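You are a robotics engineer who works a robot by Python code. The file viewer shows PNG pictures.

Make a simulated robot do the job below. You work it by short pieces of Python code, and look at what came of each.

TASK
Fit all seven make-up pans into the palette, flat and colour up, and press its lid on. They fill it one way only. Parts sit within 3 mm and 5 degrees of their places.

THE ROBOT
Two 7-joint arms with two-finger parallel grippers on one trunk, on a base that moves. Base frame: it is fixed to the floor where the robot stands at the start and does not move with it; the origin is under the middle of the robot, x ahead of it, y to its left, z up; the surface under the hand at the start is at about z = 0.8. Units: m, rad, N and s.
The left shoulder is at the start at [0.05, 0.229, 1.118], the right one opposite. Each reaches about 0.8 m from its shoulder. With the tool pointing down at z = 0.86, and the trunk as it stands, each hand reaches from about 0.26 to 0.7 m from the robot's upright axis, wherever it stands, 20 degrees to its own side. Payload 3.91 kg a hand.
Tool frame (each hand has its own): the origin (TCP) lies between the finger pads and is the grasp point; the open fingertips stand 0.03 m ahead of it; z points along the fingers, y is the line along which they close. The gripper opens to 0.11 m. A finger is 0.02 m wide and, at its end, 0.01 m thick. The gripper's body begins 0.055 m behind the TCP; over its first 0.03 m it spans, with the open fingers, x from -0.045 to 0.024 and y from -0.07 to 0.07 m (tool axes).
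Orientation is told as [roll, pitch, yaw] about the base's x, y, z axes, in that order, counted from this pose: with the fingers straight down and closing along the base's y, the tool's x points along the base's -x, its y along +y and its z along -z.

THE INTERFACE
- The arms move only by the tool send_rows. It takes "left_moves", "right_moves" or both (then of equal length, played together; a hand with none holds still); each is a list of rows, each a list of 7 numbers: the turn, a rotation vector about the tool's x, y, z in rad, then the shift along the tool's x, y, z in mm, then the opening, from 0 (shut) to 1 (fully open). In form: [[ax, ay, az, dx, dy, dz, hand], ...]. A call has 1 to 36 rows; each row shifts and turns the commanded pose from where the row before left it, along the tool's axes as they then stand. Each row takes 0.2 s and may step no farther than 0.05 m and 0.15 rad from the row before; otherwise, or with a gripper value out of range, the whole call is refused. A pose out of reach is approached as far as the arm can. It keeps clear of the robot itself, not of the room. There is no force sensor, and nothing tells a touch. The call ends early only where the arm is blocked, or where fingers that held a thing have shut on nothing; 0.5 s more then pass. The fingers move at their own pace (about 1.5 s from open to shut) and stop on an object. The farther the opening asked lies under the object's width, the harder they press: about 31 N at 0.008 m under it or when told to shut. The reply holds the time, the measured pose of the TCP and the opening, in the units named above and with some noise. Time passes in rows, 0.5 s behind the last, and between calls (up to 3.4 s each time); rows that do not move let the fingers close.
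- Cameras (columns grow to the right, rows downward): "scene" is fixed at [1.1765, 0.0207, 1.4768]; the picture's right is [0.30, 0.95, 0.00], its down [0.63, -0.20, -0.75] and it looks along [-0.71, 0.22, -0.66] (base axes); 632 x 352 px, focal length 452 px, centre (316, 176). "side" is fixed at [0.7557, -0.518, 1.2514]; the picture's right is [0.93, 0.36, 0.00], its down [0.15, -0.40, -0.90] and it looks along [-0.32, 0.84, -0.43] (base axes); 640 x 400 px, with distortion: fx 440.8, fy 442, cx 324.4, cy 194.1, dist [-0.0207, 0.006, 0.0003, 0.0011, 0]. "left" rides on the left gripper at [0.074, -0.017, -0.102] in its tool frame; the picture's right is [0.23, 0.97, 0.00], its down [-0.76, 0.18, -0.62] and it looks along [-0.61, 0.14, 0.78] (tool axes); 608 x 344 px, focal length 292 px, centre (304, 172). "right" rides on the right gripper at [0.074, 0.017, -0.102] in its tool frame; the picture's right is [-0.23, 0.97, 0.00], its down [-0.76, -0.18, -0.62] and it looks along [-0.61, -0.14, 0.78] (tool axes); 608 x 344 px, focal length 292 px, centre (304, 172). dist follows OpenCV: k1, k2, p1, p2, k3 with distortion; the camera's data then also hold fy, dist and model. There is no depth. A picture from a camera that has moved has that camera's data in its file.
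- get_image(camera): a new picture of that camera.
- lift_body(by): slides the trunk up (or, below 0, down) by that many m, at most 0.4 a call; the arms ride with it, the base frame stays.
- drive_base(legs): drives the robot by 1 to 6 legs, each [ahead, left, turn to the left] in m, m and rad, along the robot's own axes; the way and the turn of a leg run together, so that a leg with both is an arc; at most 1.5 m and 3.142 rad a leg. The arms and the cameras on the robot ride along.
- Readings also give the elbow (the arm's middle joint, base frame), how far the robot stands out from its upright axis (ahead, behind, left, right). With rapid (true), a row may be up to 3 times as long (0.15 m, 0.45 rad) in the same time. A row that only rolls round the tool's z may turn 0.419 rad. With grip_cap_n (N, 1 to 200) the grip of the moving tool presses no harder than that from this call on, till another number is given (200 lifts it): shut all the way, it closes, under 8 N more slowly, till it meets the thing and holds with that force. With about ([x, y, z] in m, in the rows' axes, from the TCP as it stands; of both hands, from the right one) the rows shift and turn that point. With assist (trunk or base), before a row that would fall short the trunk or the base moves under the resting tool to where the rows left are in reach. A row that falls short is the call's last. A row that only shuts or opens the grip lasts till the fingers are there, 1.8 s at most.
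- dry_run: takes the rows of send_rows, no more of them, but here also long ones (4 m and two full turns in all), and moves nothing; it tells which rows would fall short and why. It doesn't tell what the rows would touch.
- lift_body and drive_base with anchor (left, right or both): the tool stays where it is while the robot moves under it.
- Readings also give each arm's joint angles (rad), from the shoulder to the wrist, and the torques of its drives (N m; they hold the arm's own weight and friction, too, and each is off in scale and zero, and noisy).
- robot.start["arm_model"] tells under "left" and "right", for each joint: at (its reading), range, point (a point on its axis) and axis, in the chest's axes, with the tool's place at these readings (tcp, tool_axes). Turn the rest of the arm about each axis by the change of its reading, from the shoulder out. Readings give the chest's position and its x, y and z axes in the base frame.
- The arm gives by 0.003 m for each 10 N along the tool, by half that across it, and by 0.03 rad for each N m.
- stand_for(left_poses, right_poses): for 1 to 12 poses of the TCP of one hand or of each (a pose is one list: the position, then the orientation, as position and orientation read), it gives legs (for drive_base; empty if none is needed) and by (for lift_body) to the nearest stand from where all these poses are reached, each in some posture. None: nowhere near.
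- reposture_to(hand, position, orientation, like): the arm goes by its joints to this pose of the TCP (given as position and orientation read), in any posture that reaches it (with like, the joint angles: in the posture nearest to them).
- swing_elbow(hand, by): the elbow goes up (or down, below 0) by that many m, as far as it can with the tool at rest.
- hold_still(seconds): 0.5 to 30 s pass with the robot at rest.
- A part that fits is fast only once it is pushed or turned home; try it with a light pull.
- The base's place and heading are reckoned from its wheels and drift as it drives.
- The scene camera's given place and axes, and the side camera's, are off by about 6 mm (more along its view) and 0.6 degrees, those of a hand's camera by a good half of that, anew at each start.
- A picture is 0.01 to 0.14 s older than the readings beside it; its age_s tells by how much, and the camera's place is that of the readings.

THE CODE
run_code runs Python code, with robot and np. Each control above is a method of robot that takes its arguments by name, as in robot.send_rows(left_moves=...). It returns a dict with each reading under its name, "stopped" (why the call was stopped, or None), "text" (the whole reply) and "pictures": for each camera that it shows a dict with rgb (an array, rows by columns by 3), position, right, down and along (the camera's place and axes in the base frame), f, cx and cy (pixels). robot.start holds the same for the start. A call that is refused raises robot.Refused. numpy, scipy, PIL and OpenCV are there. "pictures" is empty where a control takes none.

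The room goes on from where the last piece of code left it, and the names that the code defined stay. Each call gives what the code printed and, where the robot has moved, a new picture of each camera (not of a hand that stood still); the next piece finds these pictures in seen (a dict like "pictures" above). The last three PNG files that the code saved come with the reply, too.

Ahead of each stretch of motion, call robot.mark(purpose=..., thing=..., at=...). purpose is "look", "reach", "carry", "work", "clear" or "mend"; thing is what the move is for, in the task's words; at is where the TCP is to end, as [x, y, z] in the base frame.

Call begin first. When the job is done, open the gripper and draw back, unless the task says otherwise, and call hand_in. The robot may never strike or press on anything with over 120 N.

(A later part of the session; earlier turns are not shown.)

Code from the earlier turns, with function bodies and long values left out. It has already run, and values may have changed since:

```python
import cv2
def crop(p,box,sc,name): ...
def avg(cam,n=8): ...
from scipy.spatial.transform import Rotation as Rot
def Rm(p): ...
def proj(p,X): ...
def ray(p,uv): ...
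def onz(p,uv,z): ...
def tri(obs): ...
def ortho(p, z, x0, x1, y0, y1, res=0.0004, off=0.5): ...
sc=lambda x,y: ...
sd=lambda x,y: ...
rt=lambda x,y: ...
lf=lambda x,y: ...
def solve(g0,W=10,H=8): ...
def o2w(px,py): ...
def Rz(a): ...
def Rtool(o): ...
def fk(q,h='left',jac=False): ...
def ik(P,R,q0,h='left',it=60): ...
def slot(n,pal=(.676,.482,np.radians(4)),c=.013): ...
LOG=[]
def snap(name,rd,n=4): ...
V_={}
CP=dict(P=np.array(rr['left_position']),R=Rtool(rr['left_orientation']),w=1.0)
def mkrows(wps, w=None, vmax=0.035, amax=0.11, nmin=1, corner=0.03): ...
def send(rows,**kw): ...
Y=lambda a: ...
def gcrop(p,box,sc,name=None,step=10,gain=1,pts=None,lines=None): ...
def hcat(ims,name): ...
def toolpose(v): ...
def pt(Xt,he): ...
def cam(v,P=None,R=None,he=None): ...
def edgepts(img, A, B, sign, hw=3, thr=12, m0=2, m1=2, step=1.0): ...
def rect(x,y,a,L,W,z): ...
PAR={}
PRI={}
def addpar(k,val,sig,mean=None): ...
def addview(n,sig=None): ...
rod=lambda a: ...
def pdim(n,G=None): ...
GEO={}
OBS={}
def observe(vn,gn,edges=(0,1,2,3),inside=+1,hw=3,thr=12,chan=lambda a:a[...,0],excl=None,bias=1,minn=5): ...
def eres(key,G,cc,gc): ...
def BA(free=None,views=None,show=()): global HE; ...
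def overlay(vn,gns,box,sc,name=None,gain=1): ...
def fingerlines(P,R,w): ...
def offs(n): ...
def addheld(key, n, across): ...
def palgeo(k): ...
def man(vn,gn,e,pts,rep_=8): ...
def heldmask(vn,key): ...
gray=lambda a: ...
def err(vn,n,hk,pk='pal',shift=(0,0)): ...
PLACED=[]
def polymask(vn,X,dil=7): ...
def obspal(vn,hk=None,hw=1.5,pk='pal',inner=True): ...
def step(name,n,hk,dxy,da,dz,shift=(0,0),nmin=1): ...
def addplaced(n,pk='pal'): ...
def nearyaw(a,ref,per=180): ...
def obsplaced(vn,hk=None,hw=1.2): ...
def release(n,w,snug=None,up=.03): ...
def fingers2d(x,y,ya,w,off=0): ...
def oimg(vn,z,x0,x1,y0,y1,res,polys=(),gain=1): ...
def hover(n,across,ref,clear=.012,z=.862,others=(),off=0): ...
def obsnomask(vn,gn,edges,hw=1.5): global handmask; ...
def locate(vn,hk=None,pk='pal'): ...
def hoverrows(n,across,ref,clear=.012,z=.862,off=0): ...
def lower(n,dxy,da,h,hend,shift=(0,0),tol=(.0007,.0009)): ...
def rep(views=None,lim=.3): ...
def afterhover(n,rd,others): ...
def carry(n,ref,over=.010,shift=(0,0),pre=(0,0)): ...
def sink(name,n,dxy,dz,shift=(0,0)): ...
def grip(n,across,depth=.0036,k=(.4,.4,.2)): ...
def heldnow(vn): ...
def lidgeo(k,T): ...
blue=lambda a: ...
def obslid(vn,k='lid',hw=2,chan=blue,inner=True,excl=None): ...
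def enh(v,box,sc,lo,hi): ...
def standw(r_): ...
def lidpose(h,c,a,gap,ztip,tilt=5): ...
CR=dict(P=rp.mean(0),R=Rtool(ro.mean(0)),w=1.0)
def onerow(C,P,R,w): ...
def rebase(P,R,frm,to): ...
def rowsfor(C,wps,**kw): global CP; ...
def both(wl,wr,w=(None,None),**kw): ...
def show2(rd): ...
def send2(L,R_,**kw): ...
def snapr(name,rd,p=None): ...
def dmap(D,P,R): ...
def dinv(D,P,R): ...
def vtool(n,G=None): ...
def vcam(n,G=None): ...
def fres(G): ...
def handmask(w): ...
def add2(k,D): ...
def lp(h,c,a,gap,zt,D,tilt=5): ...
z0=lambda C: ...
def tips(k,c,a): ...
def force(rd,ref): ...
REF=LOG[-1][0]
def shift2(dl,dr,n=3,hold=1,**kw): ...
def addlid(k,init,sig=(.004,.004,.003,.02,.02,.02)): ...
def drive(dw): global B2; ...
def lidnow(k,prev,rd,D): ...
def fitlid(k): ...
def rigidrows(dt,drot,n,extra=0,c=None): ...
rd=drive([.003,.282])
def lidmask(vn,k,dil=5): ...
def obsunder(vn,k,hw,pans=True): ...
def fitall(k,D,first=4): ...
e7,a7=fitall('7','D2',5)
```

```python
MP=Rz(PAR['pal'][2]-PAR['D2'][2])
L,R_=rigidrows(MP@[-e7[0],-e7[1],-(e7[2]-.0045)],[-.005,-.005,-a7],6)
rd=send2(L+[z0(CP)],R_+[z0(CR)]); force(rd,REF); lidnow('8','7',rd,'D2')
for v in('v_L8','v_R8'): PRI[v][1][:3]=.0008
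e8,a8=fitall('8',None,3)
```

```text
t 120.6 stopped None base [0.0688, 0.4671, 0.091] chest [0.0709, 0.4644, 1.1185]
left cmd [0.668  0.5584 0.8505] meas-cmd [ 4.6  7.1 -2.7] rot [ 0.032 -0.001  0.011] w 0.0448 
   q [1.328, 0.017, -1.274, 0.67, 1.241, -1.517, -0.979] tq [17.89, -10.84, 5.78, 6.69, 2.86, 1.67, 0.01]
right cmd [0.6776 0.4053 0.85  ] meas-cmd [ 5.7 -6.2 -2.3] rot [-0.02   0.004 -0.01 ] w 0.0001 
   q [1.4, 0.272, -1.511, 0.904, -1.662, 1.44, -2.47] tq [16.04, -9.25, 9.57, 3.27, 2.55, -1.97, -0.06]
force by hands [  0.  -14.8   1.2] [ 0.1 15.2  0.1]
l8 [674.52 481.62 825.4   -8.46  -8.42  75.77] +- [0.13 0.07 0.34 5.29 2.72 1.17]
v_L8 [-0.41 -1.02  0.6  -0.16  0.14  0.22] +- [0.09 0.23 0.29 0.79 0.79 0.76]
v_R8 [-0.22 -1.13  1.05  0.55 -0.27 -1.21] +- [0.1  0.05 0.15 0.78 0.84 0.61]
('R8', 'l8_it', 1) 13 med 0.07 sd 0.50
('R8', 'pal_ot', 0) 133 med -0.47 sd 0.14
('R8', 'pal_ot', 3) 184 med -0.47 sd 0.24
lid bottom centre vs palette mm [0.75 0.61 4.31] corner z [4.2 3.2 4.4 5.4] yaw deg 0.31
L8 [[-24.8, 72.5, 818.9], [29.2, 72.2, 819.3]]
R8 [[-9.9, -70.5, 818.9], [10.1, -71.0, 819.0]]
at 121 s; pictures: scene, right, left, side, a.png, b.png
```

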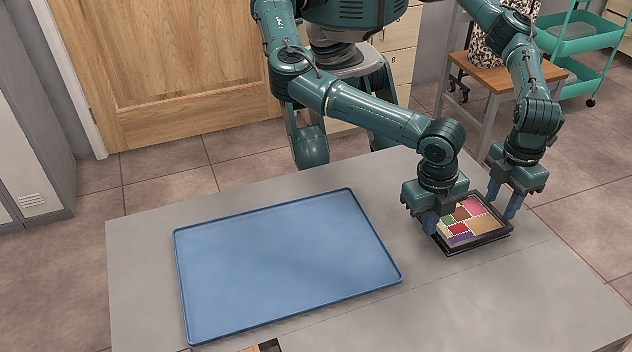

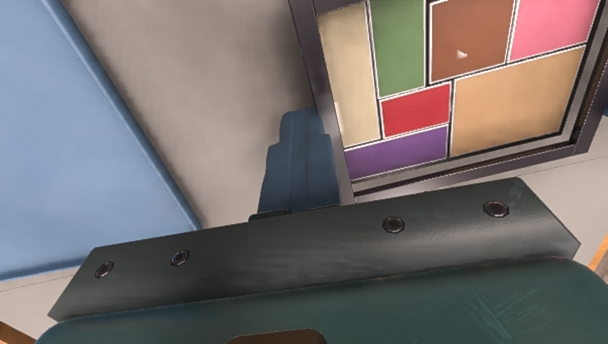

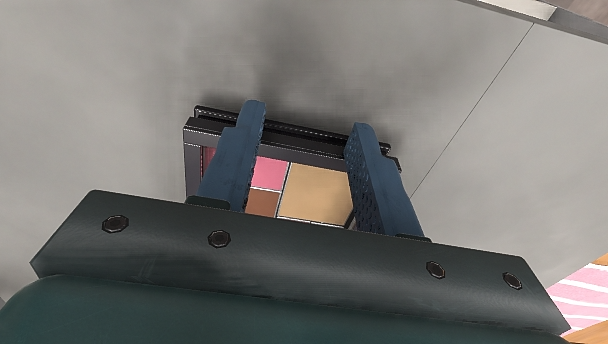

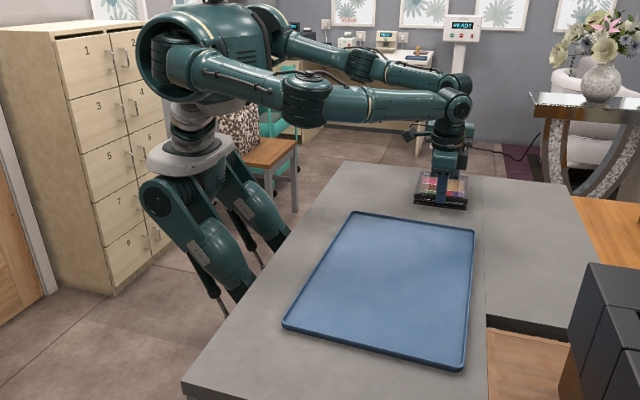

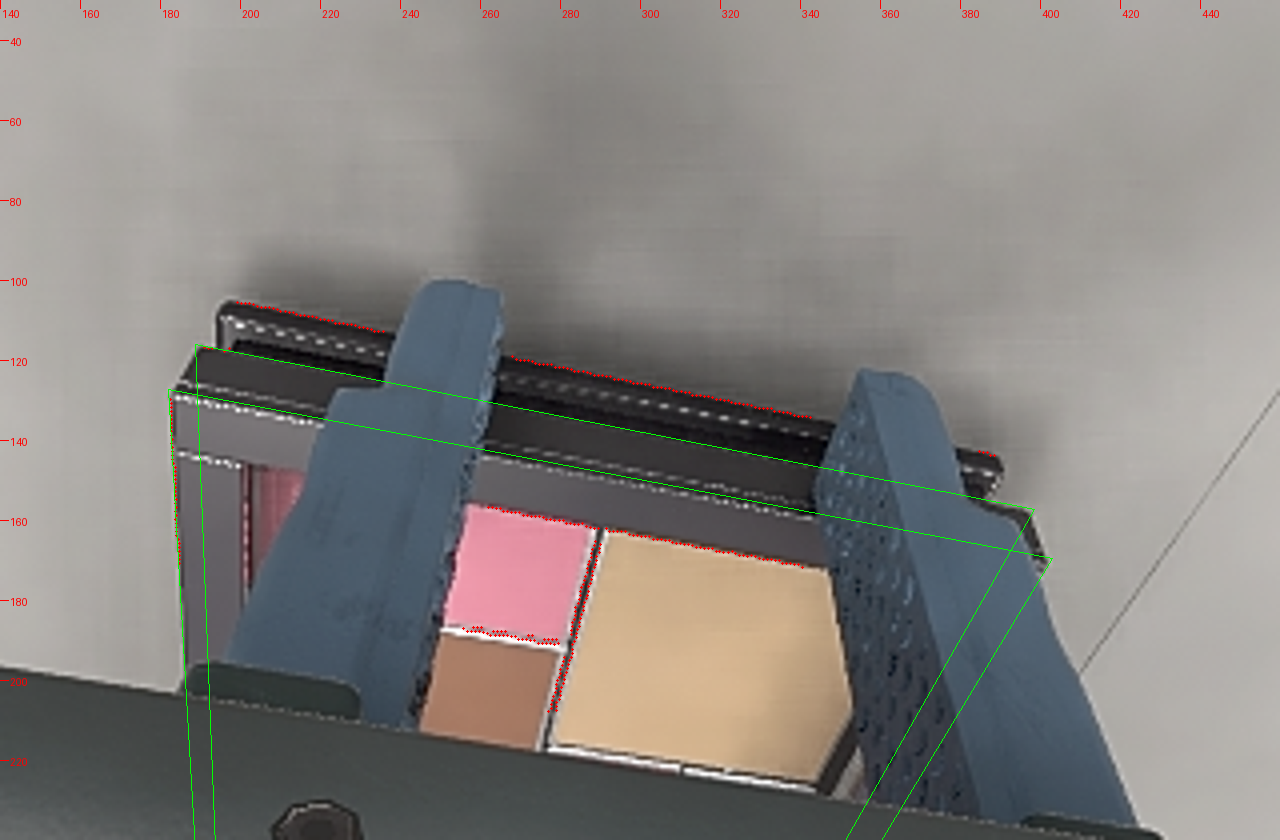

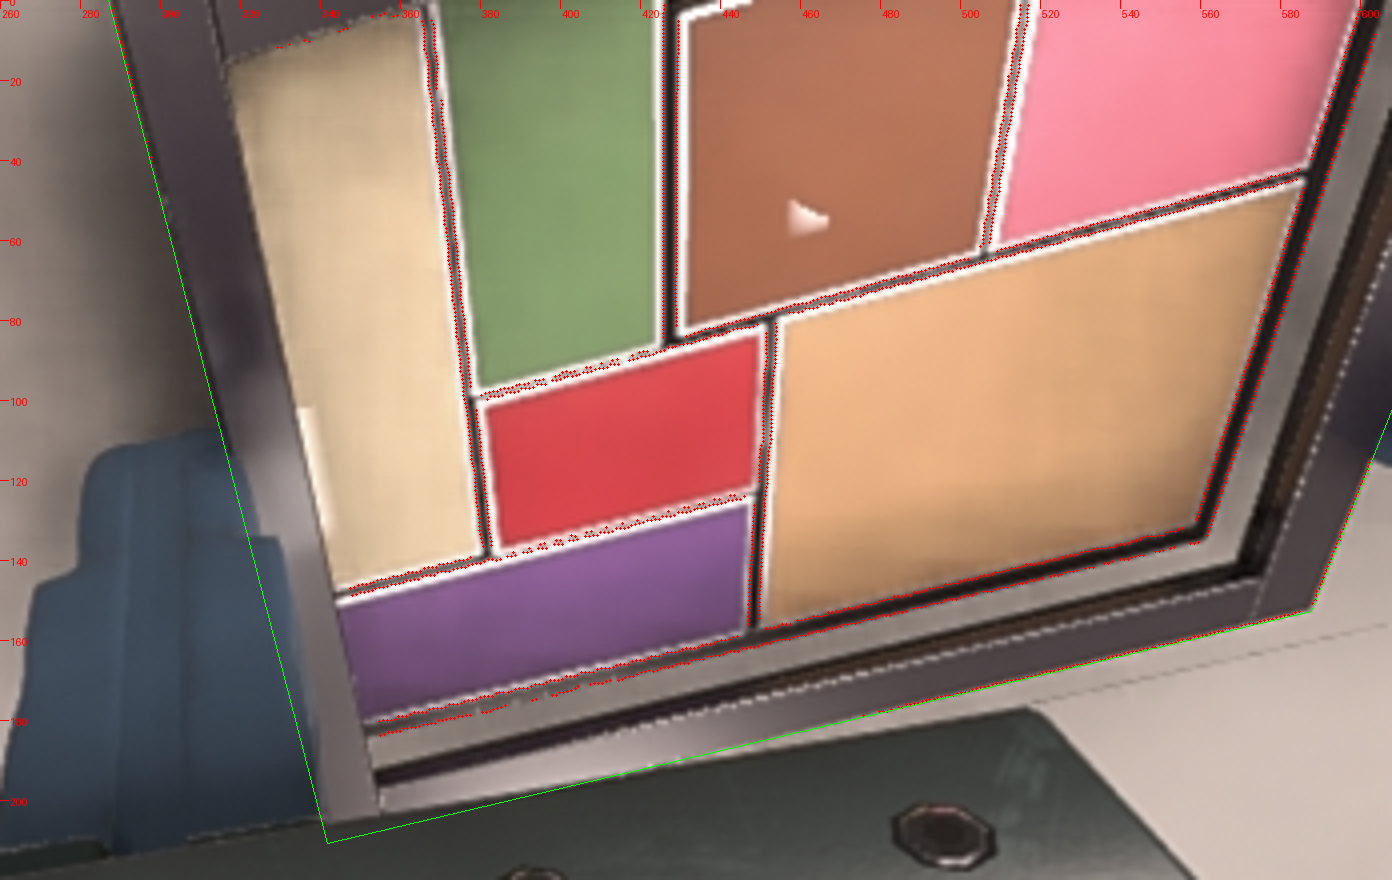

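```python
addpar('skirt',[.0027],[.001])
def addsb(k):
    def g(G,vn,k=k):
        X=GEO[k+'_ob'](G,vn); ex=(X[0]-X[1]);ey=(X[0]-X[3]); ex/=np.linalg.norm(ex);ey/=np.linalg.norm(ey)
        return X-G['skirt'][0]*(np.array([1,-1,-1,1])[:,None]*ex+np.array([1,1,-1,-1])[:,None]*ey)
    GEO[k+'_sb']=g
def obsmore(k):
    lk='l'+k; addsb(lk)
    observe('R'+k,lk+'_sb',(0,3),1,1.8,chan=gray,thr=14); observe('R'+k,lk+'_it',(2,),1,1.8,chan=gray,thr=14); observe('R'+k,lk+'_ot',(2,),-1,1.8,chan=gray,thr=6); OBS.pop(('R'+k,lk+'_ob',2),None)
    man('L'+k,lk+'_ob',0,[(190,116.4),(210,120.3),(263,130.7),(343,146.6),(384,154.8),(396,157.3)],10)
    man('L'+k,lk+'_ob',3,[(397.6,157.6)],10); man('L'+k,lk+'_ob',1,[(189.7,116.2)],10)
for i in range(2):
    for k in '78': obsmore(k)
    BA(['skirt','her','D2','l7','l8','v_L7','v_R7','v_L8','v_R8','v_R1','v_R2','v_Sr'],['L7','R7','L8','R8','R1','R2','Sr'],show=['skirt','her','l7','l8'])
rep(['L8','R8'],.3)
def lidrep(k):
    lk='l'+k; pl=PAR['pal']; l=PAR[lk]; X=(GEO[lk+'_ob'](PAR,0)-[*pl[:2],PAR['pz'][0]])@Rz(pl[2]); print('lid bottom centre vs palette mm',np.round(X.mean(0)*1000,2),'corner z',np.round(X[:,2]*1000,1),'yaw deg %.2f'%np.degrees(l[5]-pl[2])); tips(k,l[:2],l[5]); return X.mean(0),l[5]-pl[2]
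lidrep('7'); e8,a8=lidrep('8')
print('skirt inner',PAR['ldim'][:2]-2*PAR['skirt'],'wall outer',PAR['pdim'][:2]+2*PAR['pdim'][2])
hcat([overlay('L8',['l8_ob','pal_ft'],(175,98,240,150),12,gain=1.7),overlay('L8',['l8_ob','pal_ft'],(365,132,415,184),12,gain=1.7)],'a.png')
```

```text
skirt [3.11] +- [0.07]
her [ 0.25  0.43 -4.13 -7.81 -0.21 -2.61] +- [0.18 0.18 0.22 1.02 0.92 0.74]
l7 [674.13 459.32 848.08  -1.51   2.71  72.42] +- [0.09 0.06 0.19 2.3  2.29 1.17]
l8 [674.43 481.58 825.53  -9.79  -7.85  75.69] +- [0.09 0.06 0.19 2.24 2.19 1.09]
skirt [3.11] +- [0.07]
her [ 0.25  0.43 -4.13 -7.82 -0.21 -2.61] +- [0.18 0.18 0.22 1.02 0.92 0.74]
l7 [674.13 459.32 848.08  -1.5    2.56  72.47] +- [0.09 0.06 0.19 2.31 2.26 1.17]
l8 [674.43 481.58 825.53  -9.78  -7.82  75.69] +- [0.09 0.06 0.19 2.23 2.17 1.09]
('L8', 'l8_ot', 1) 42 med 0.32 sd 0.19
('L8', 'p_brown', 0) 25 med 0.31 sd 0.21
('R8', 'l8_it', 1) 13 med 0.15 sd 0.50
('R8', 'pal_ot', 0) 133 med -0.51 sd 0.13
('R8', 'pal_ot', 3) 184 med -0.48 sd 0.24
('L8', 'l8_ob', 1) 10 med 0.56 sd 0.00
lid bottom centre vs palette mm [ -1.33 -21.53  26.98] corner z [26.7 27.  27.2 26.9] yaw deg 0.12
L7 [[-24.9, 72.4, 842.3], [29.1, 72.3, 842.2]]
R7 [[-9.7, -70.6, 840.9], [10.3, -70.9, 840.8]]
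lid bottom centre vs palette mm [0.65 0.56 4.43] corner z [4.2 3.3 4.7 5.6] yaw deg 0.31
L8 [[-24.8, 73.0, 819.6], [29.2, 72.8, 820.0]]
R8 [[-9.8, -70.4, 818.9], [10.2, -70.9, 818.9]]
skirt inner [0.1131 0.1386] wall outer [0.1124 0.1384]
at 121 s; pictures: a.png
```

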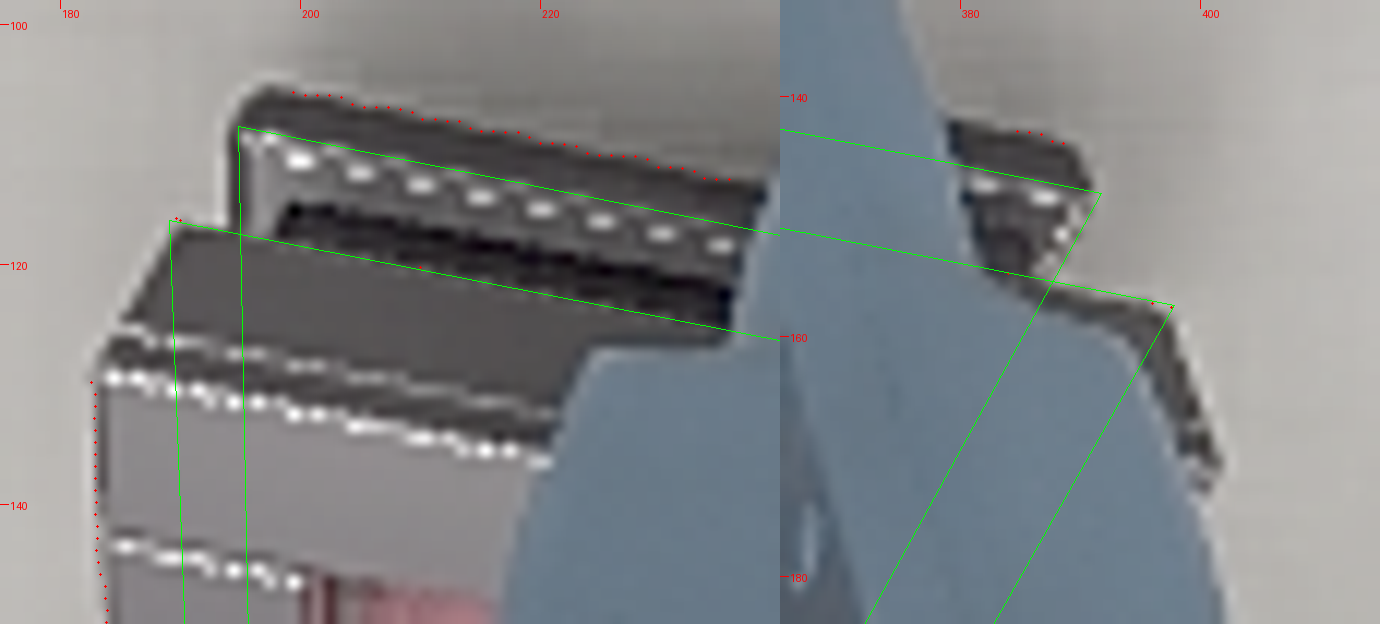

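```python
def lidstep(k,prev,dt,drot,n=2,hold=1,extra=0):
    L,R_=rigidrows(MP@np.array(dt),drot,n,extra=extra)
    rd=send2(L+[z0(CP)]*hold,R_+[z0(CR)]*hold); force(rd,REF); lidnow(k,prev,rd,'D2')
    for v in('v_L'+k,'v_R'+k): PRI[v][1][:3]=.001
    vs=['L'+k,'R'+k]; lk='l'+k; fr=[lk,'v_L'+k,'v_R'+k]
    for i,hw in enumerate((3,2,1.5,1.2)):
        for vn in vs: obslid(vn,lk,hw=hw,chan=gray,inner=True); obsunder(vn,lk,hw,i>0)
        if i==0: OBS.pop(('L'+k,lk+'_ob',0),None); OBS.pop(('R'+k,lk+'_it',1),None)
        if i>0: obsmore(k)
        BA(fr,vs,show=fr if i==3 else ())
    rep(vs,.55)
    hcat([overlay('L'+k,[lk+'_ot',lk+'_ob'],(160,80,420,240),3,gain=1.4),overlay('R'+k,[lk+'_ot'],(260,0,608,220),3)],'a.png')
    return lidrep(k)
e9,a9=lidstep('9','8',[-e8[0]*.8,-e8[1]*.8,-.0026],[.007,.006,-a8*.8])
```

```text
t 121.8 stopped None base [0.0688, 0.4671, 0.091] chest [0.0709, 0.4644, 1.1185]
left cmd [0.668  0.5577 0.8485] meas-cmd [ 4.1  5.8 -0.8] rot [ 0.029 -0.     0.01 ] w 0.0448 
   q [1.332, 0.005, -1.276, 0.651, 1.241, -1.522, -0.988] tq [17.39, -9.8, 5.97, 6.47, 2.81, 1.78, 0.0]
right cmd [0.677  0.4046 0.8468] meas-cmd [ 4.7 -6.4 -0.9] rot [-0.02   0.006 -0.011] w 0.0001 
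   q [1.393, 0.278, -1.508, 0.906, -1.655, 1.438, -2.468] tq [16.56, -9.24, 9.51, 2.9, 2.67, -1.67, -0.08]
force by hands [  0.7 -14.6   0.3] [-1.1 14.5  1.5]
l9 [673.4  480.36 823.96   8.74  -1.73  69.99] +- [0.08 0.06 0.18 2.25 2.11 1.02]
v_L9 [-0.25  0.5   1.52  0.01 -0.14 -0.05] +- [0.08 0.13 0.16 0.79 0.78 0.74]
v_R9 [ 0.05 -0.56  0.14 -0.55 -0.46 -0.13] +- [0.09 0.05 0.14 0.75 0.82 0.59]
('L9', 'l9_ob', 1) 10 med 0.68 sd 0.00
('L9', 'pal_ft', 1) 5 med 0.80 sd 0.00
('R9', 'pal_ot', 0) 118 med -0.58 sd 0.10
('R9', 'pal_ot', 3) 202 med -0.58 sd 0.16
lid bottom centre vs palette mm [-0.53 -0.38  2.86] corner z [3.6 3.4 2.1 2.3] yaw deg -0.02
L9 [[-24.8, 73.0, 819.4], [29.2, 72.7, 819.4]]
R9 [[-9.9, -70.5, 816.3], [10.1, -71.0, 816.2]]
at 122 s; pictures: scene, side, a.png
```

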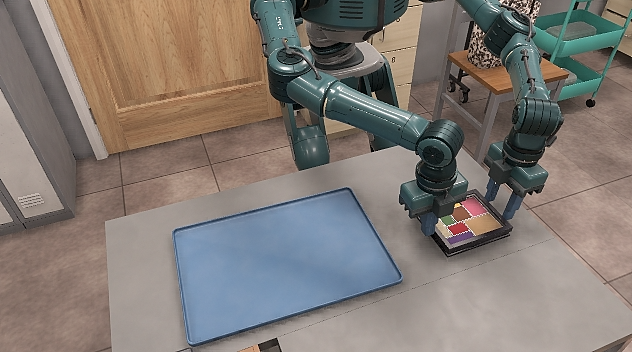

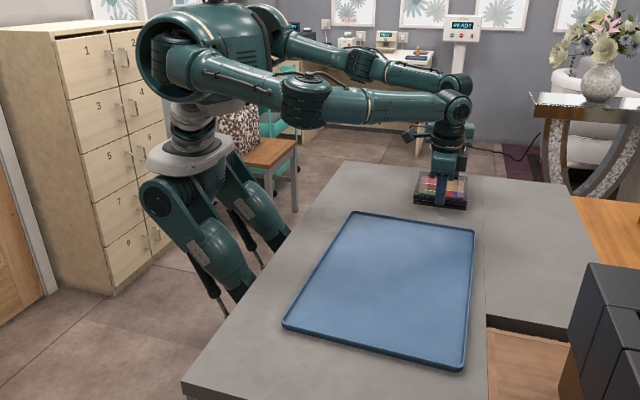

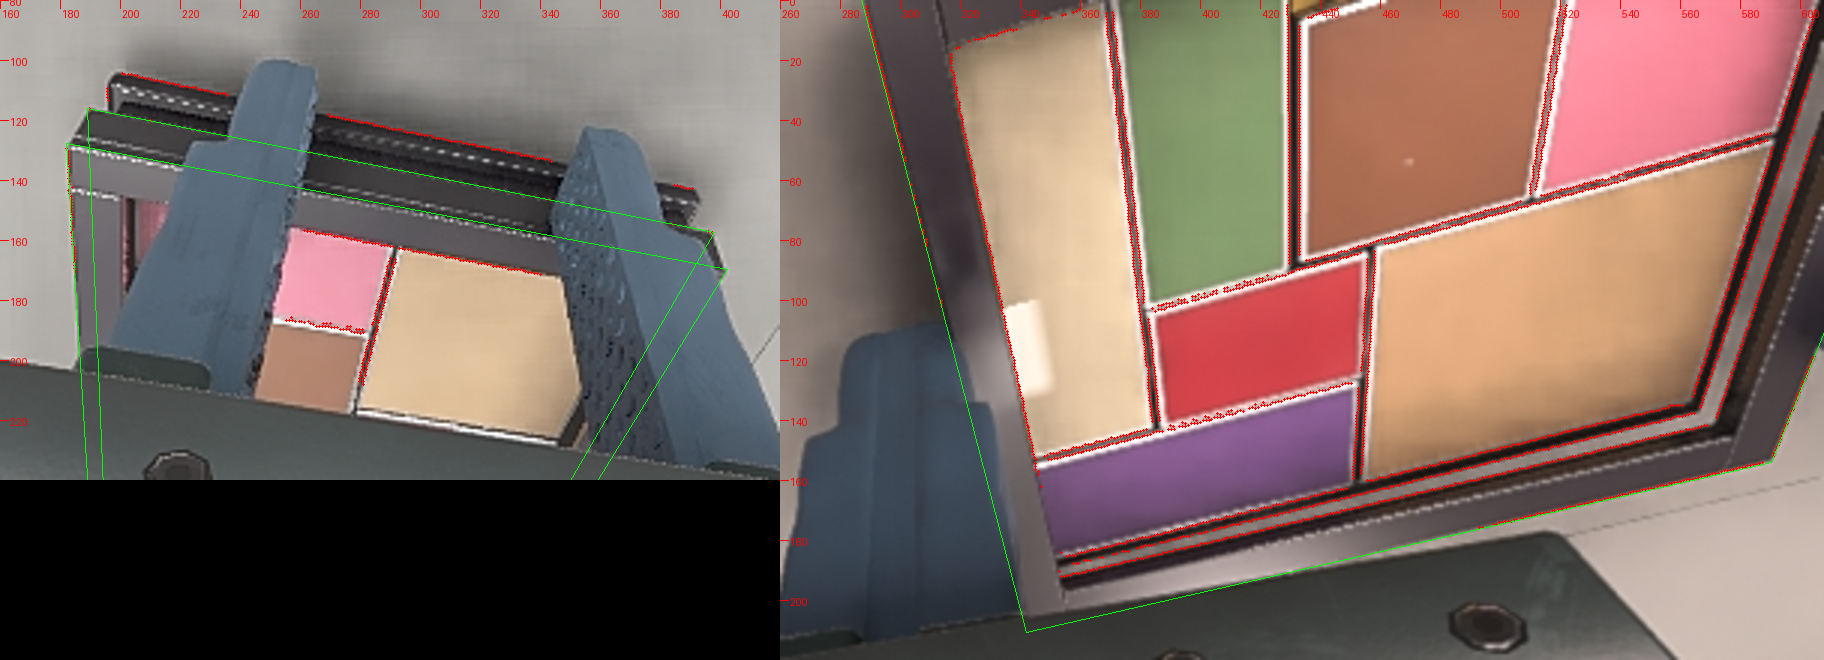

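```python
eA,aA=lidstep('A','9',[.00028,.0002,-.0023],[-.005,0,0])
```

```text
t 122.4 stopped None base [0.0688, 0.4671, 0.091] chest [0.0722, 0.4645, 1.1191]
left cmd [0.6683 0.5581 0.8458] meas-cmd [ 2.9  6.1 -0.2] rot [ 0.033 -0.     0.01 ] w 0.0448 
   q [1.325, 0.012, -1.276, 0.661, 1.239, -1.518, -0.984] tq [17.16, -9.9, 5.85, 7.0, 2.86, 1.65, 0.0]
right cmd [0.6772 0.4049 0.8449] meas-cmd [ 2.6 -6.3 -1.6] rot [-0.024  0.003 -0.005] w 0.0001 
   q [1.393, 0.276, -1.513, 0.909, -1.662, 1.436, -2.464] tq [16.27, -9.06, 9.39, 3.35, 2.5, -1.91, -0.07]
force by hands [ -0.  -14.6   0.4] [-0.  14.9  0.4]
lA [672.87 481.23 822.17  -1.2   -1.98  70.95] +- [0.08 0.05 0.18 2.2  2.1  1.  ]
v_LA [-0.21  0.69  0.81  0.12  0.17  0.28] +- [0.08 0.13 0.16 0.79 0.78 0.75]
v_RA [ 0.84  0.02  0.86  0.06  0.25 -1.48] +- [0.08 0.05 0.13 0.75 0.83 0.59]
('RA', 'lA_it', 1) 37 med 0.11 sd 0.45
('RA', 'pal_ot', 0) 28 med -0.58 sd 0.10
lid bottom centre vs palette mm [-0.99  0.42  1.07] corner z [1.1 0.9 1.  1.3] yaw deg 0.03
LA [[-24.8, 73.1, 817.0], [29.2, 72.8, 817.1]]
RA [[-9.9, -70.5, 814.9], [10.1, -70.9, 814.9]]
at 122 s; pictures: scene, side, a.png
```

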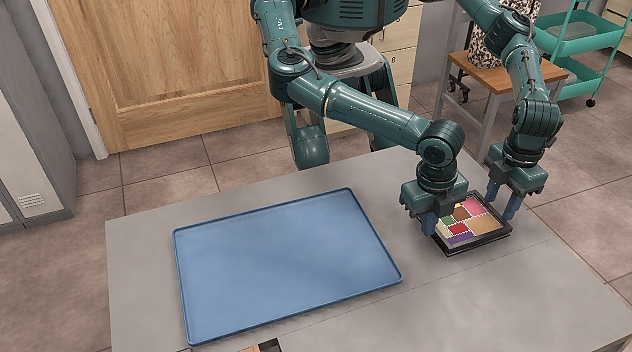

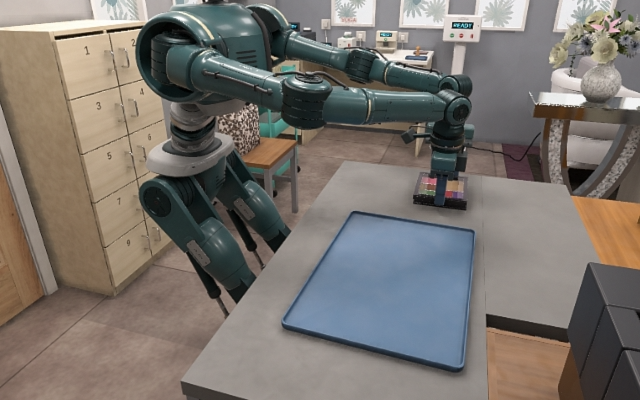

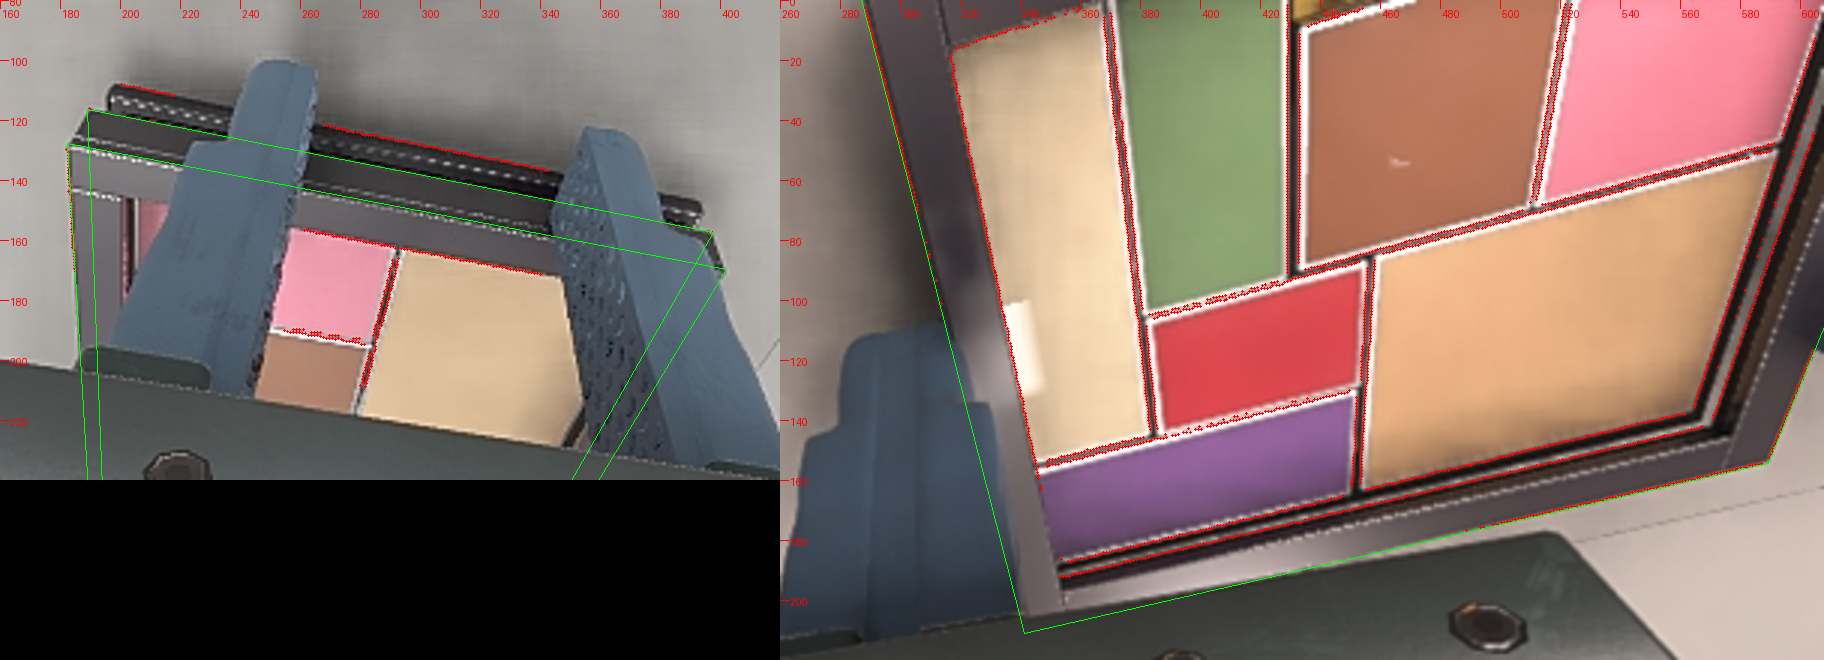

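```python
eB,aB=lidstep('B','A',[.0009,-.0002,-.0004],[0,0,0])
```

```text
t 123.1 stopped None base [0.0688, 0.4671, 0.091] chest [0.0722, 0.4644, 1.1191]
left cmd [0.6692 0.5579 0.8454] meas-cmd [ 4.6  5.9 -1.2] rot [0.029 0.002 0.011] w 0.0448 
   q [1.325, 0.007, -1.274, 0.648, 1.241, -1.513, -0.993] tq [18.08, -10.04, 5.75, 6.24, 2.72, 1.6, -0.04]
right cmd [0.6782 0.4048 0.8445] meas-cmd [ 4.  -6.6 -1.6] rot [-0.022  0.003 -0.006] w 0.0001 
   q [1.391, 0.271, -1.513, 0.897, -1.662, 1.435, -2.471] tq [15.91, -9.22, 9.24, 3.05, 2.42, -1.82, -0.04]
force by hands [  0.3 -13.9   1.4] [ 0.  14.5 -0.2]
lB [673.8  481.15 821.47  -4.64   0.43  71.42] +- [0.08 0.06 0.18 2.24 2.11 1.02]
v_LB [-0.6   1.41  1.19  0.1   0.12  0.3 ] +- [0.08 0.14 0.17 0.79 0.78 0.75]
v_RB [-0.34  0.5   1.38 -0.35  0.17 -0.89] +- [0.09 0.05 0.13 0.76 0.83 0.59]
lid bottom centre vs palette mm [-0.1   0.23  0.38] corner z [0.  0.1 0.7 0.7] yaw deg 0.06
LB [[-24.9, 73.0, 816.0], [29.1, 72.8, 816.0]]
RB [[-9.8, -70.6, 814.3], [10.2, -71.1, 814.2]]
at 123 s; pictures: scene, side, a.png
```

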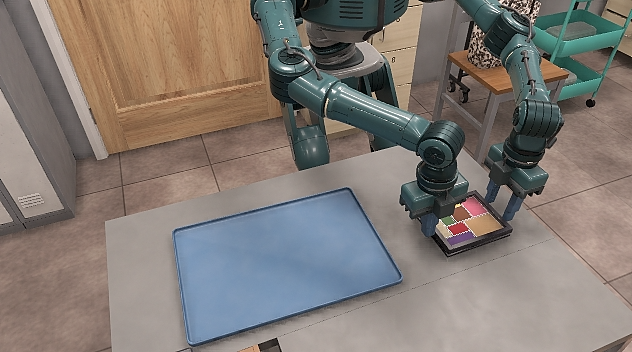

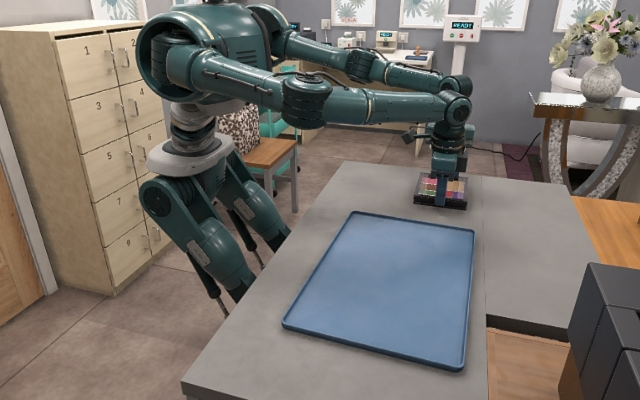

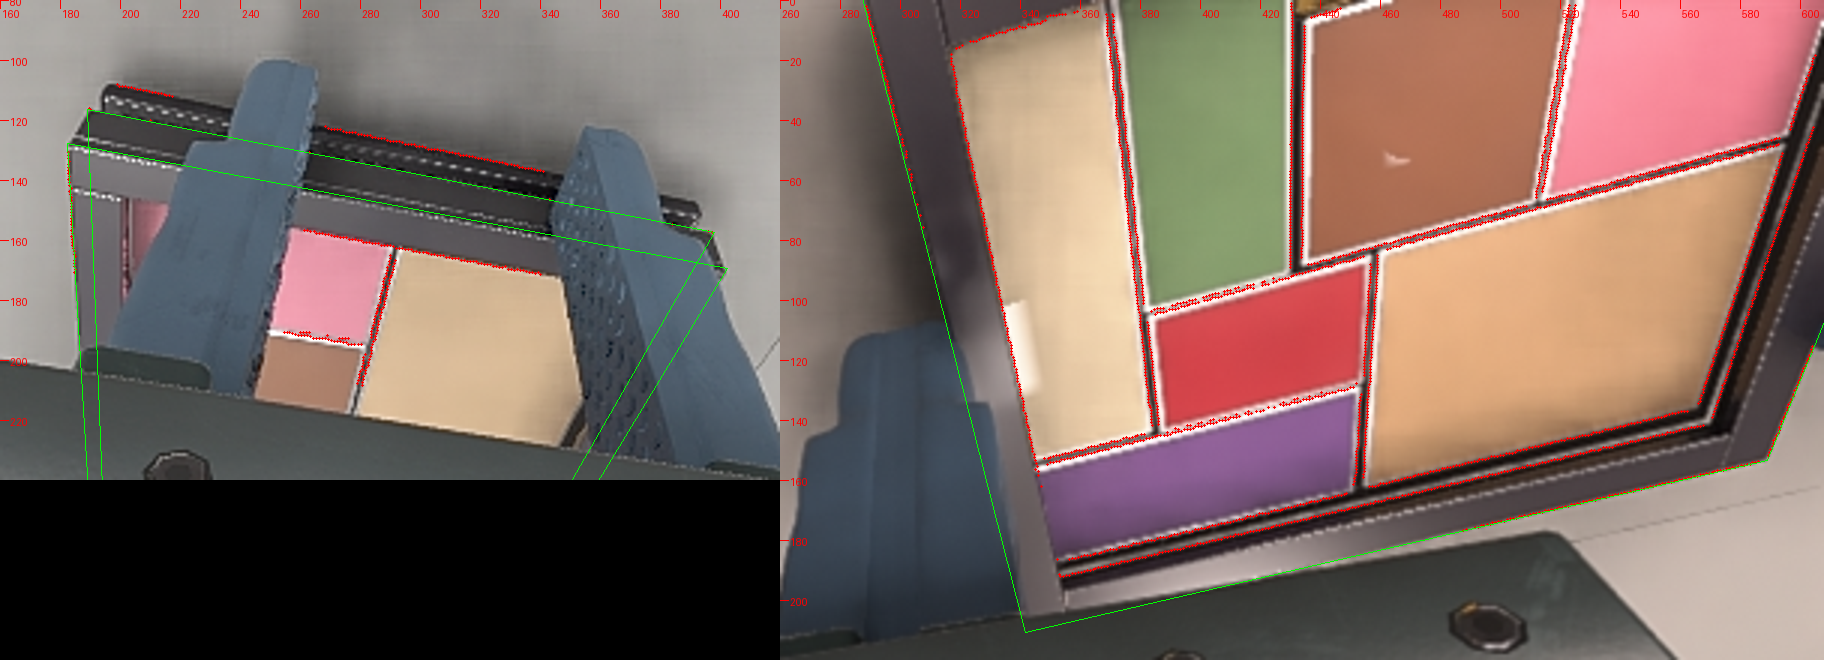

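```python
eC,aC=lidstep('C','B',[.0001,0,-.004],[0,0,0],n=4)
```

```text
t 124.2 stopped None base [0.0688, 0.4671, 0.091] chest [0.0721, 0.4643, 1.1191]
left cmd [0.6693 0.558  0.8414] meas-cmd [3.3 7.  0.7] rot [0.028 0.002 0.015] w 0.0452 
   q [1.318, 0.007, -1.274, 0.646, 1.237, -1.506, -0.991] tq [17.82, -10.13, 5.39, 6.2, 2.66, 1.42, -0.11]
right cmd [0.6783 0.4048 0.8405] meas-cmd [ 4.4 -6.4 -0.9] rot [-0.023  0.001 -0.007] w 0.0001 
   q [1.386, 0.267, -1.515, 0.89, -1.663, 1.428, -2.475] tq [16.44, -8.5, 9.48, 3.03, 2.4, -1.86, -0.02]
force by hands [ -0.3 -13.4   1.1] [ 0.3 14.2  0.7]
lC [673.72 481.23 817.31  -2.79   4.35  75.18] +- [0.08 0.06 0.19 2.43 2.5  1.11]
v_LC [-0.58  0.28  0.3   0.23  0.15  0.38] +- [0.08 0.14 0.16 0.79 0.78 0.75]
v_RC [-0.47  0.43  0.55 -0.62 -0.32 -0.83] +- [0.09 0.05 0.14 0.85 0.89 0.61]
('RC', 'lC_sb', 0) 99 med -0.59 sd 0.28
('RC', 'lC_it', 2) 152 med -0.58 sd 0.24
lid bottom centre vs palette mm [-0.21  0.34 -3.79] corner z [-4.2 -3.7 -3.3 -3.8] yaw deg 0.28
LC [[-25.1, 73.1, 812.1], [28.9, 72.9, 812.0]]
RC [[-9.7, -70.6, 810.3], [10.3, -71.2, 810.3]]
at 124 s; pictures: scene, right, left, side, a.png
```

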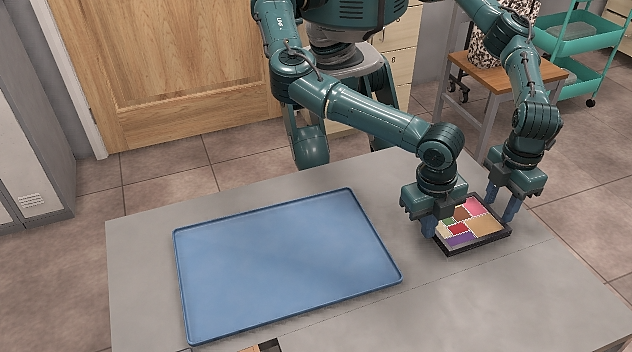

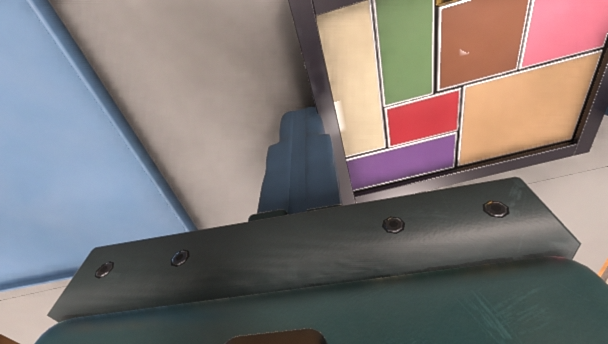

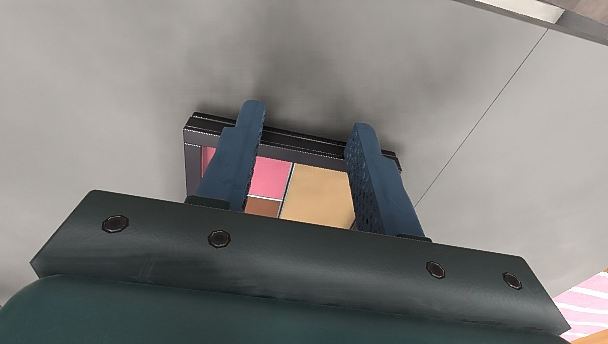

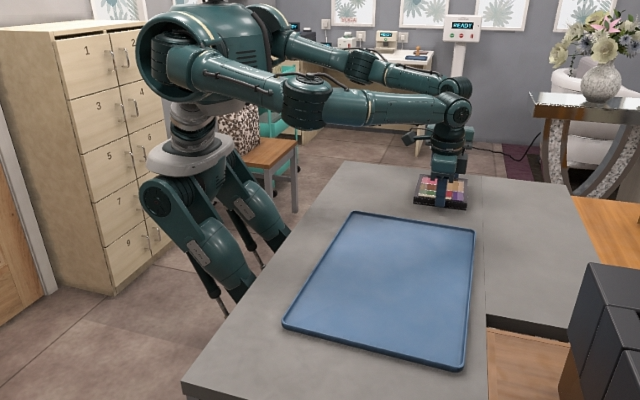

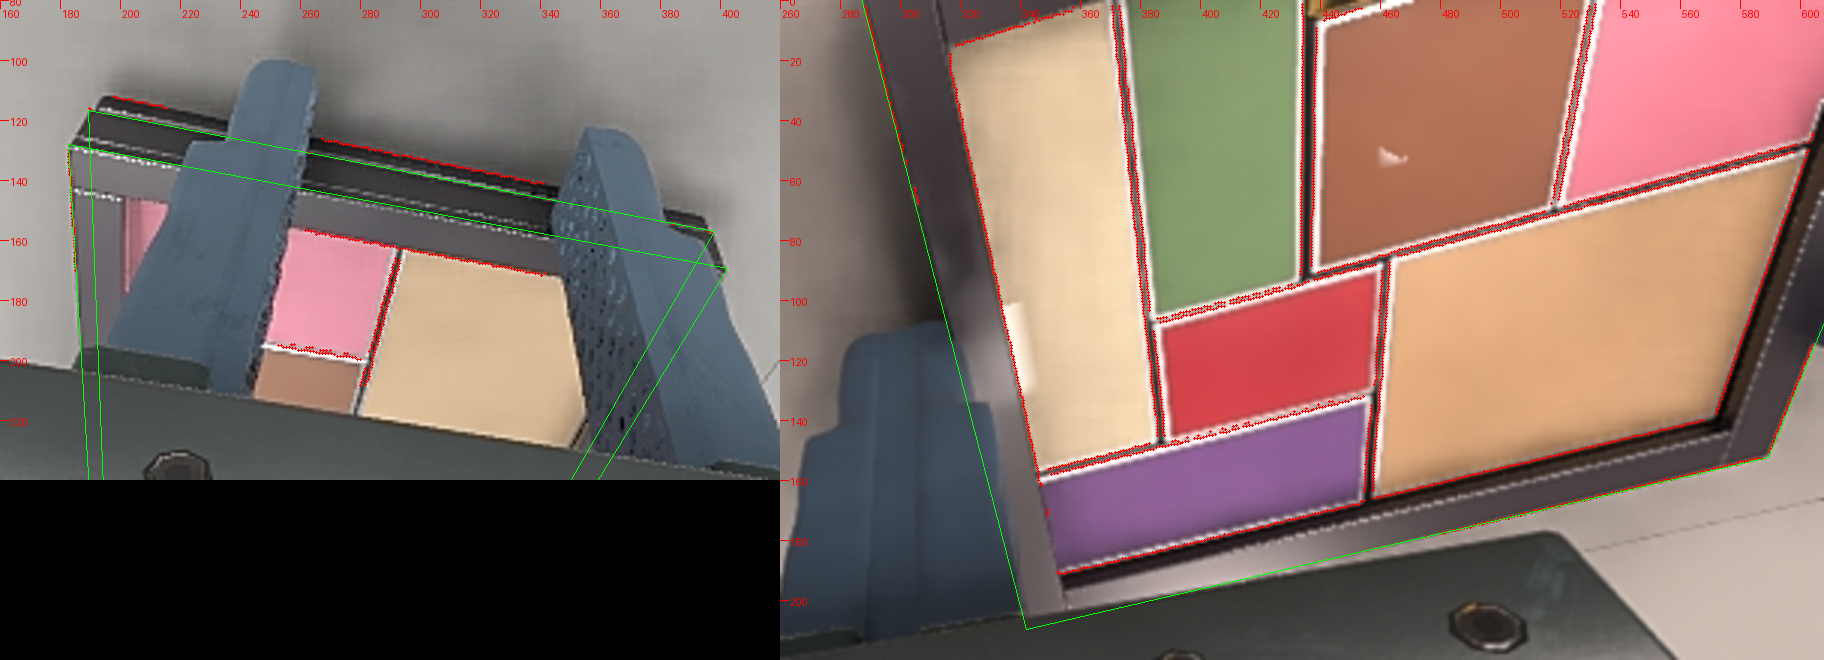

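```python
robot.mark(purpose='work',thing='lid',at=[*map(float,CP['P']+[0,0,-.004])])
REF2=LOG[-1][0]
def obsmore(k):
    lk='l'+k; observe('R'+k,lk+'_it',(2,),1,1.8,chan=gray,thr=14); observe('R'+k,lk+'_ot',(2,),-1,1.8,chan=gray,thr=6); OBS.pop(('R'+k,lk+'_ob',2),None); OBS.pop(('L'+k,lk+'_ob',0),None)
eD,aD=lidstep('D','C',[0,0,-.004],[0,0,0],n=4); force(LOG[-1][0],REF2)
hcat([gcrop(V_[v],(175,100,235,155),10,gain=1.7) for v in('LC','LD')],'b.png')
```

```text
t 125.3 stopped None base [0.0688, 0.4671, 0.091] chest [0.0702, 0.4646, 1.1179]
left cmd [0.6693 0.558  0.8374] meas-cmd [3.8 7.1 4.4] rot [0.025 0.002 0.01 ] w 0.0452 
   q [1.318, 0.002, -1.271, 0.63, 1.239, -1.503, -1.005] tq [14.34, -8.67, 4.39, 5.73, 2.29, 1.62, -0.01]
right cmd [0.6783 0.4048 0.8365] meas-cmd [ 4.  -6.8  2.3] rot [-0.018 -0.    -0.01 ] w 0.0001 
   q [1.382, 0.265, -1.513, 0.883, -1.663, 1.424, -2.478] tq [13.97, -7.96, 8.09, 3.43, 2.49, -1.78, -0.01]
force by hands [  1.4 -12.8  -5.6] [-0.2 14.4 -3.7]
lD [674.06 481.19 816.68   2.9    2.53  70.29] +- [0.12 0.06 0.33 5.11 3.61 1.19]
v_LD [-0.34 -0.07 -0.34 -0.05 -0.04  0.01] +- [0.09 0.25 0.3  0.8  0.79 0.77]
v_RD [-0.01 -0.08  0.22 -0.84 -0.11  0.26] +- [0.09 0.06 0.15 0.86 0.91 0.63]
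lid bottom centre vs palette mm [ 0.14  0.33 -4.41] corner z [-4.4 -4.1 -4.5 -4.8] yaw deg -0.00
LD [[-25.1, 72.6, 811.2], [28.9, 72.5, 811.2]]
RD [[-9.7, -70.5, 809.2], [10.3, -70.9, 809.2]]
force by hands [ 1.6  0.6 -6.7] [-0.6  0.1 -4.4]
at 125 s; pictures: scene, side, a.png, b.png
```

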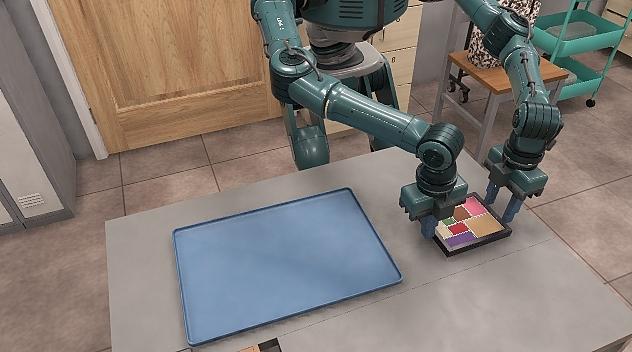

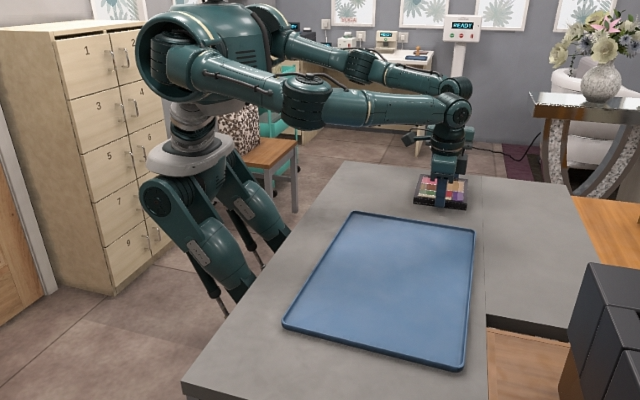

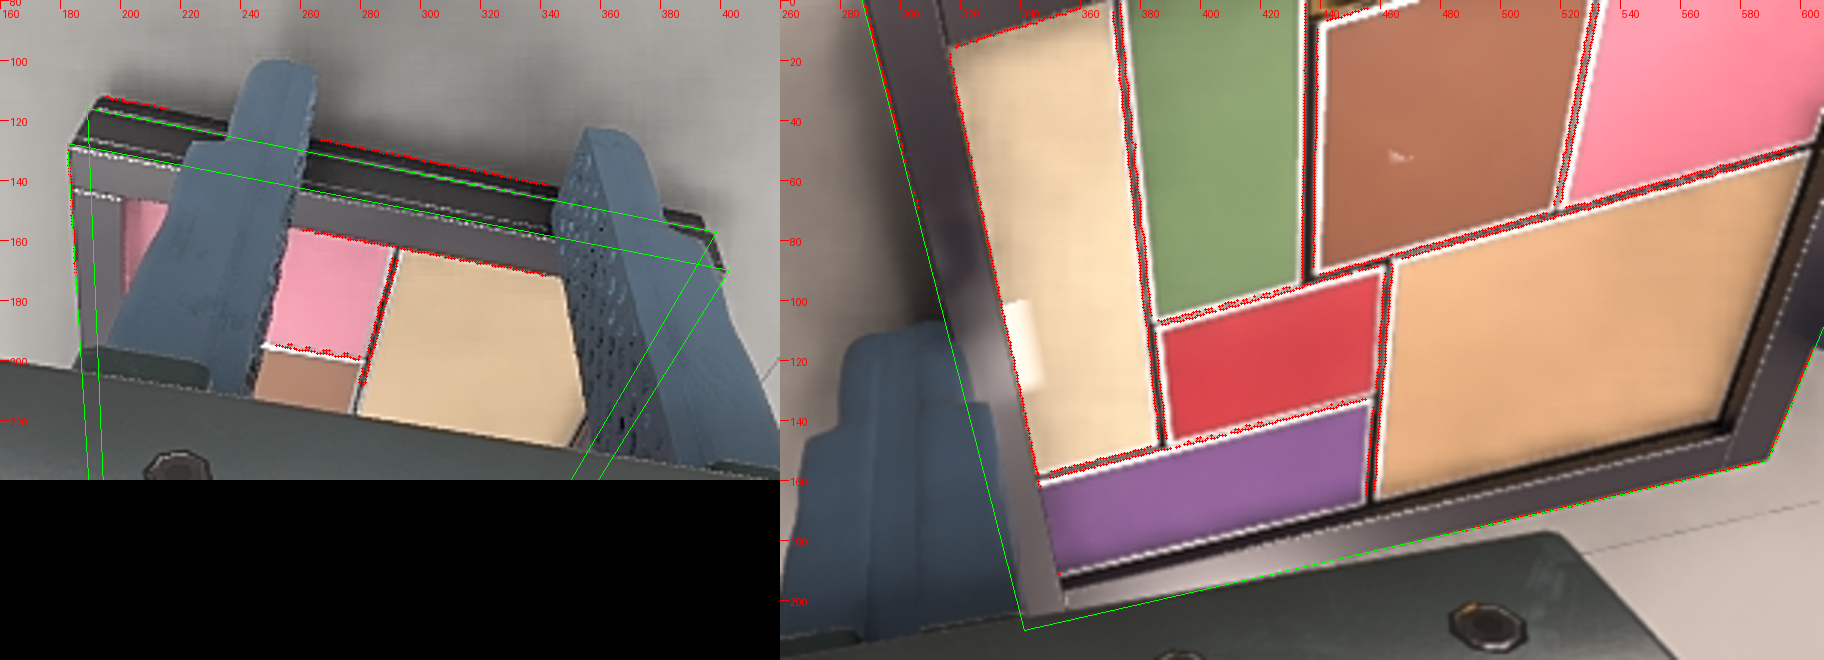

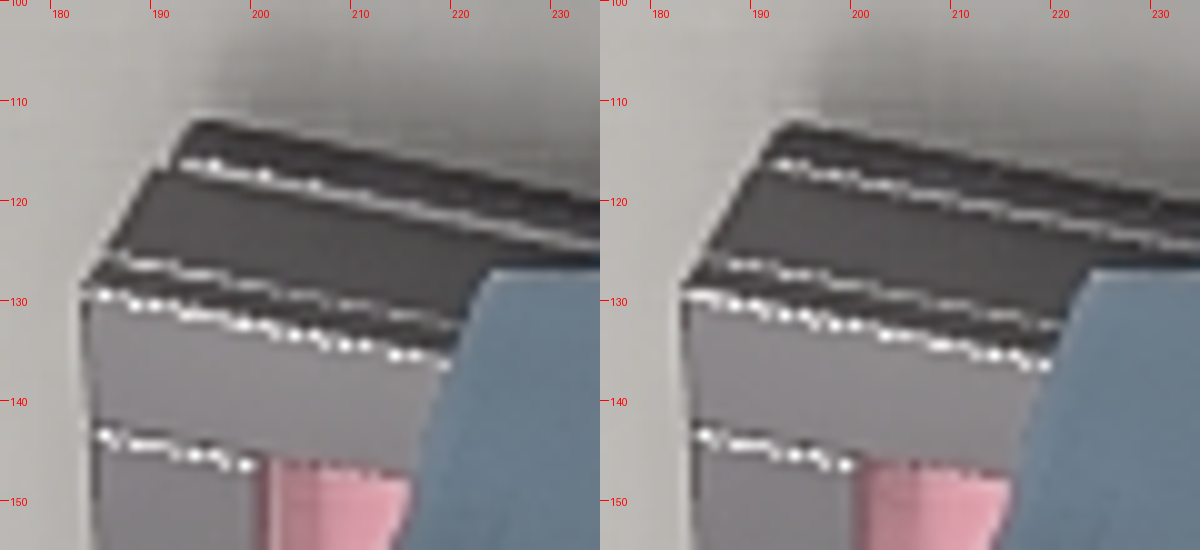

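```python
eE,aE=lidstep('E','D',[0,0,-.0045],[.003,0,0],n=4,extra=.001); force(LOG[-1][0],REF2)
hcat([gcrop(V_[v],(175,100,235,155),10,gain=1.7) for v in('LD','LE')],'b.png')
```

```text
t 126.4 stopped None base [0.0688, 0.4671, 0.091] chest [0.0697, 0.4647, 1.1179]
left cmd [0.6694 0.5569 0.8332] meas-cmd [3.6 6.4 1.8] rot [ 0.025 -0.001  0.013] w 0.0449 
   q [1.311, -0.003, -1.274, 0.621, 1.232, -1.492, -1.007] tq [15.65, -11.04, 5.03, 6.57, 2.83, 1.55, -0.01]
right cmd [0.6782 0.4057 0.8318] meas-cmd [ 4.  -6.1  5.9] rot [-0.021 -0.    -0.008] w 0.0001 
   q [1.381, 0.267, -1.513, 0.885, -1.665, 1.419, -2.48] tq [10.28, -9.36, 6.71, 2.23, 2.36, -2.19, -0.07]
force by hands [ -0.  -14.9  -2.6] [  1.7  15.8 -11.6]
lE [671.9  481.   811.38  13.23   0.34  71.31] +- [ 0.93  0.14  1.9  16.08 19.28  3.03]
v_LE [-0.14 -0.1  -0.01  0.   -0.01 -0.01] +- [0.16 0.74 0.66 0.8  0.8  0.79]
v_RE [-0.04 -0.84 -0.07 -0.66 -0.16 -0.79] +- [0.1  0.06 0.15 0.86 0.92 0.66]
lid bottom centre vs palette mm [-2.01  0.41 -9.72] corner z [ -8.8  -8.7 -10.7 -10.7] yaw deg 0.05
LE [[-23.2, 72.2, 805.6], [30.8, 72.0, 805.7]]
RE [[-7.6, -70.5, 807.9], [12.4, -71.0, 807.9]]
force by hands [ 0.1 -1.4 -3.6] [  1.4   1.6 -12.2]
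at 126 s; pictures: scene, left, side, a.png, b.png
```

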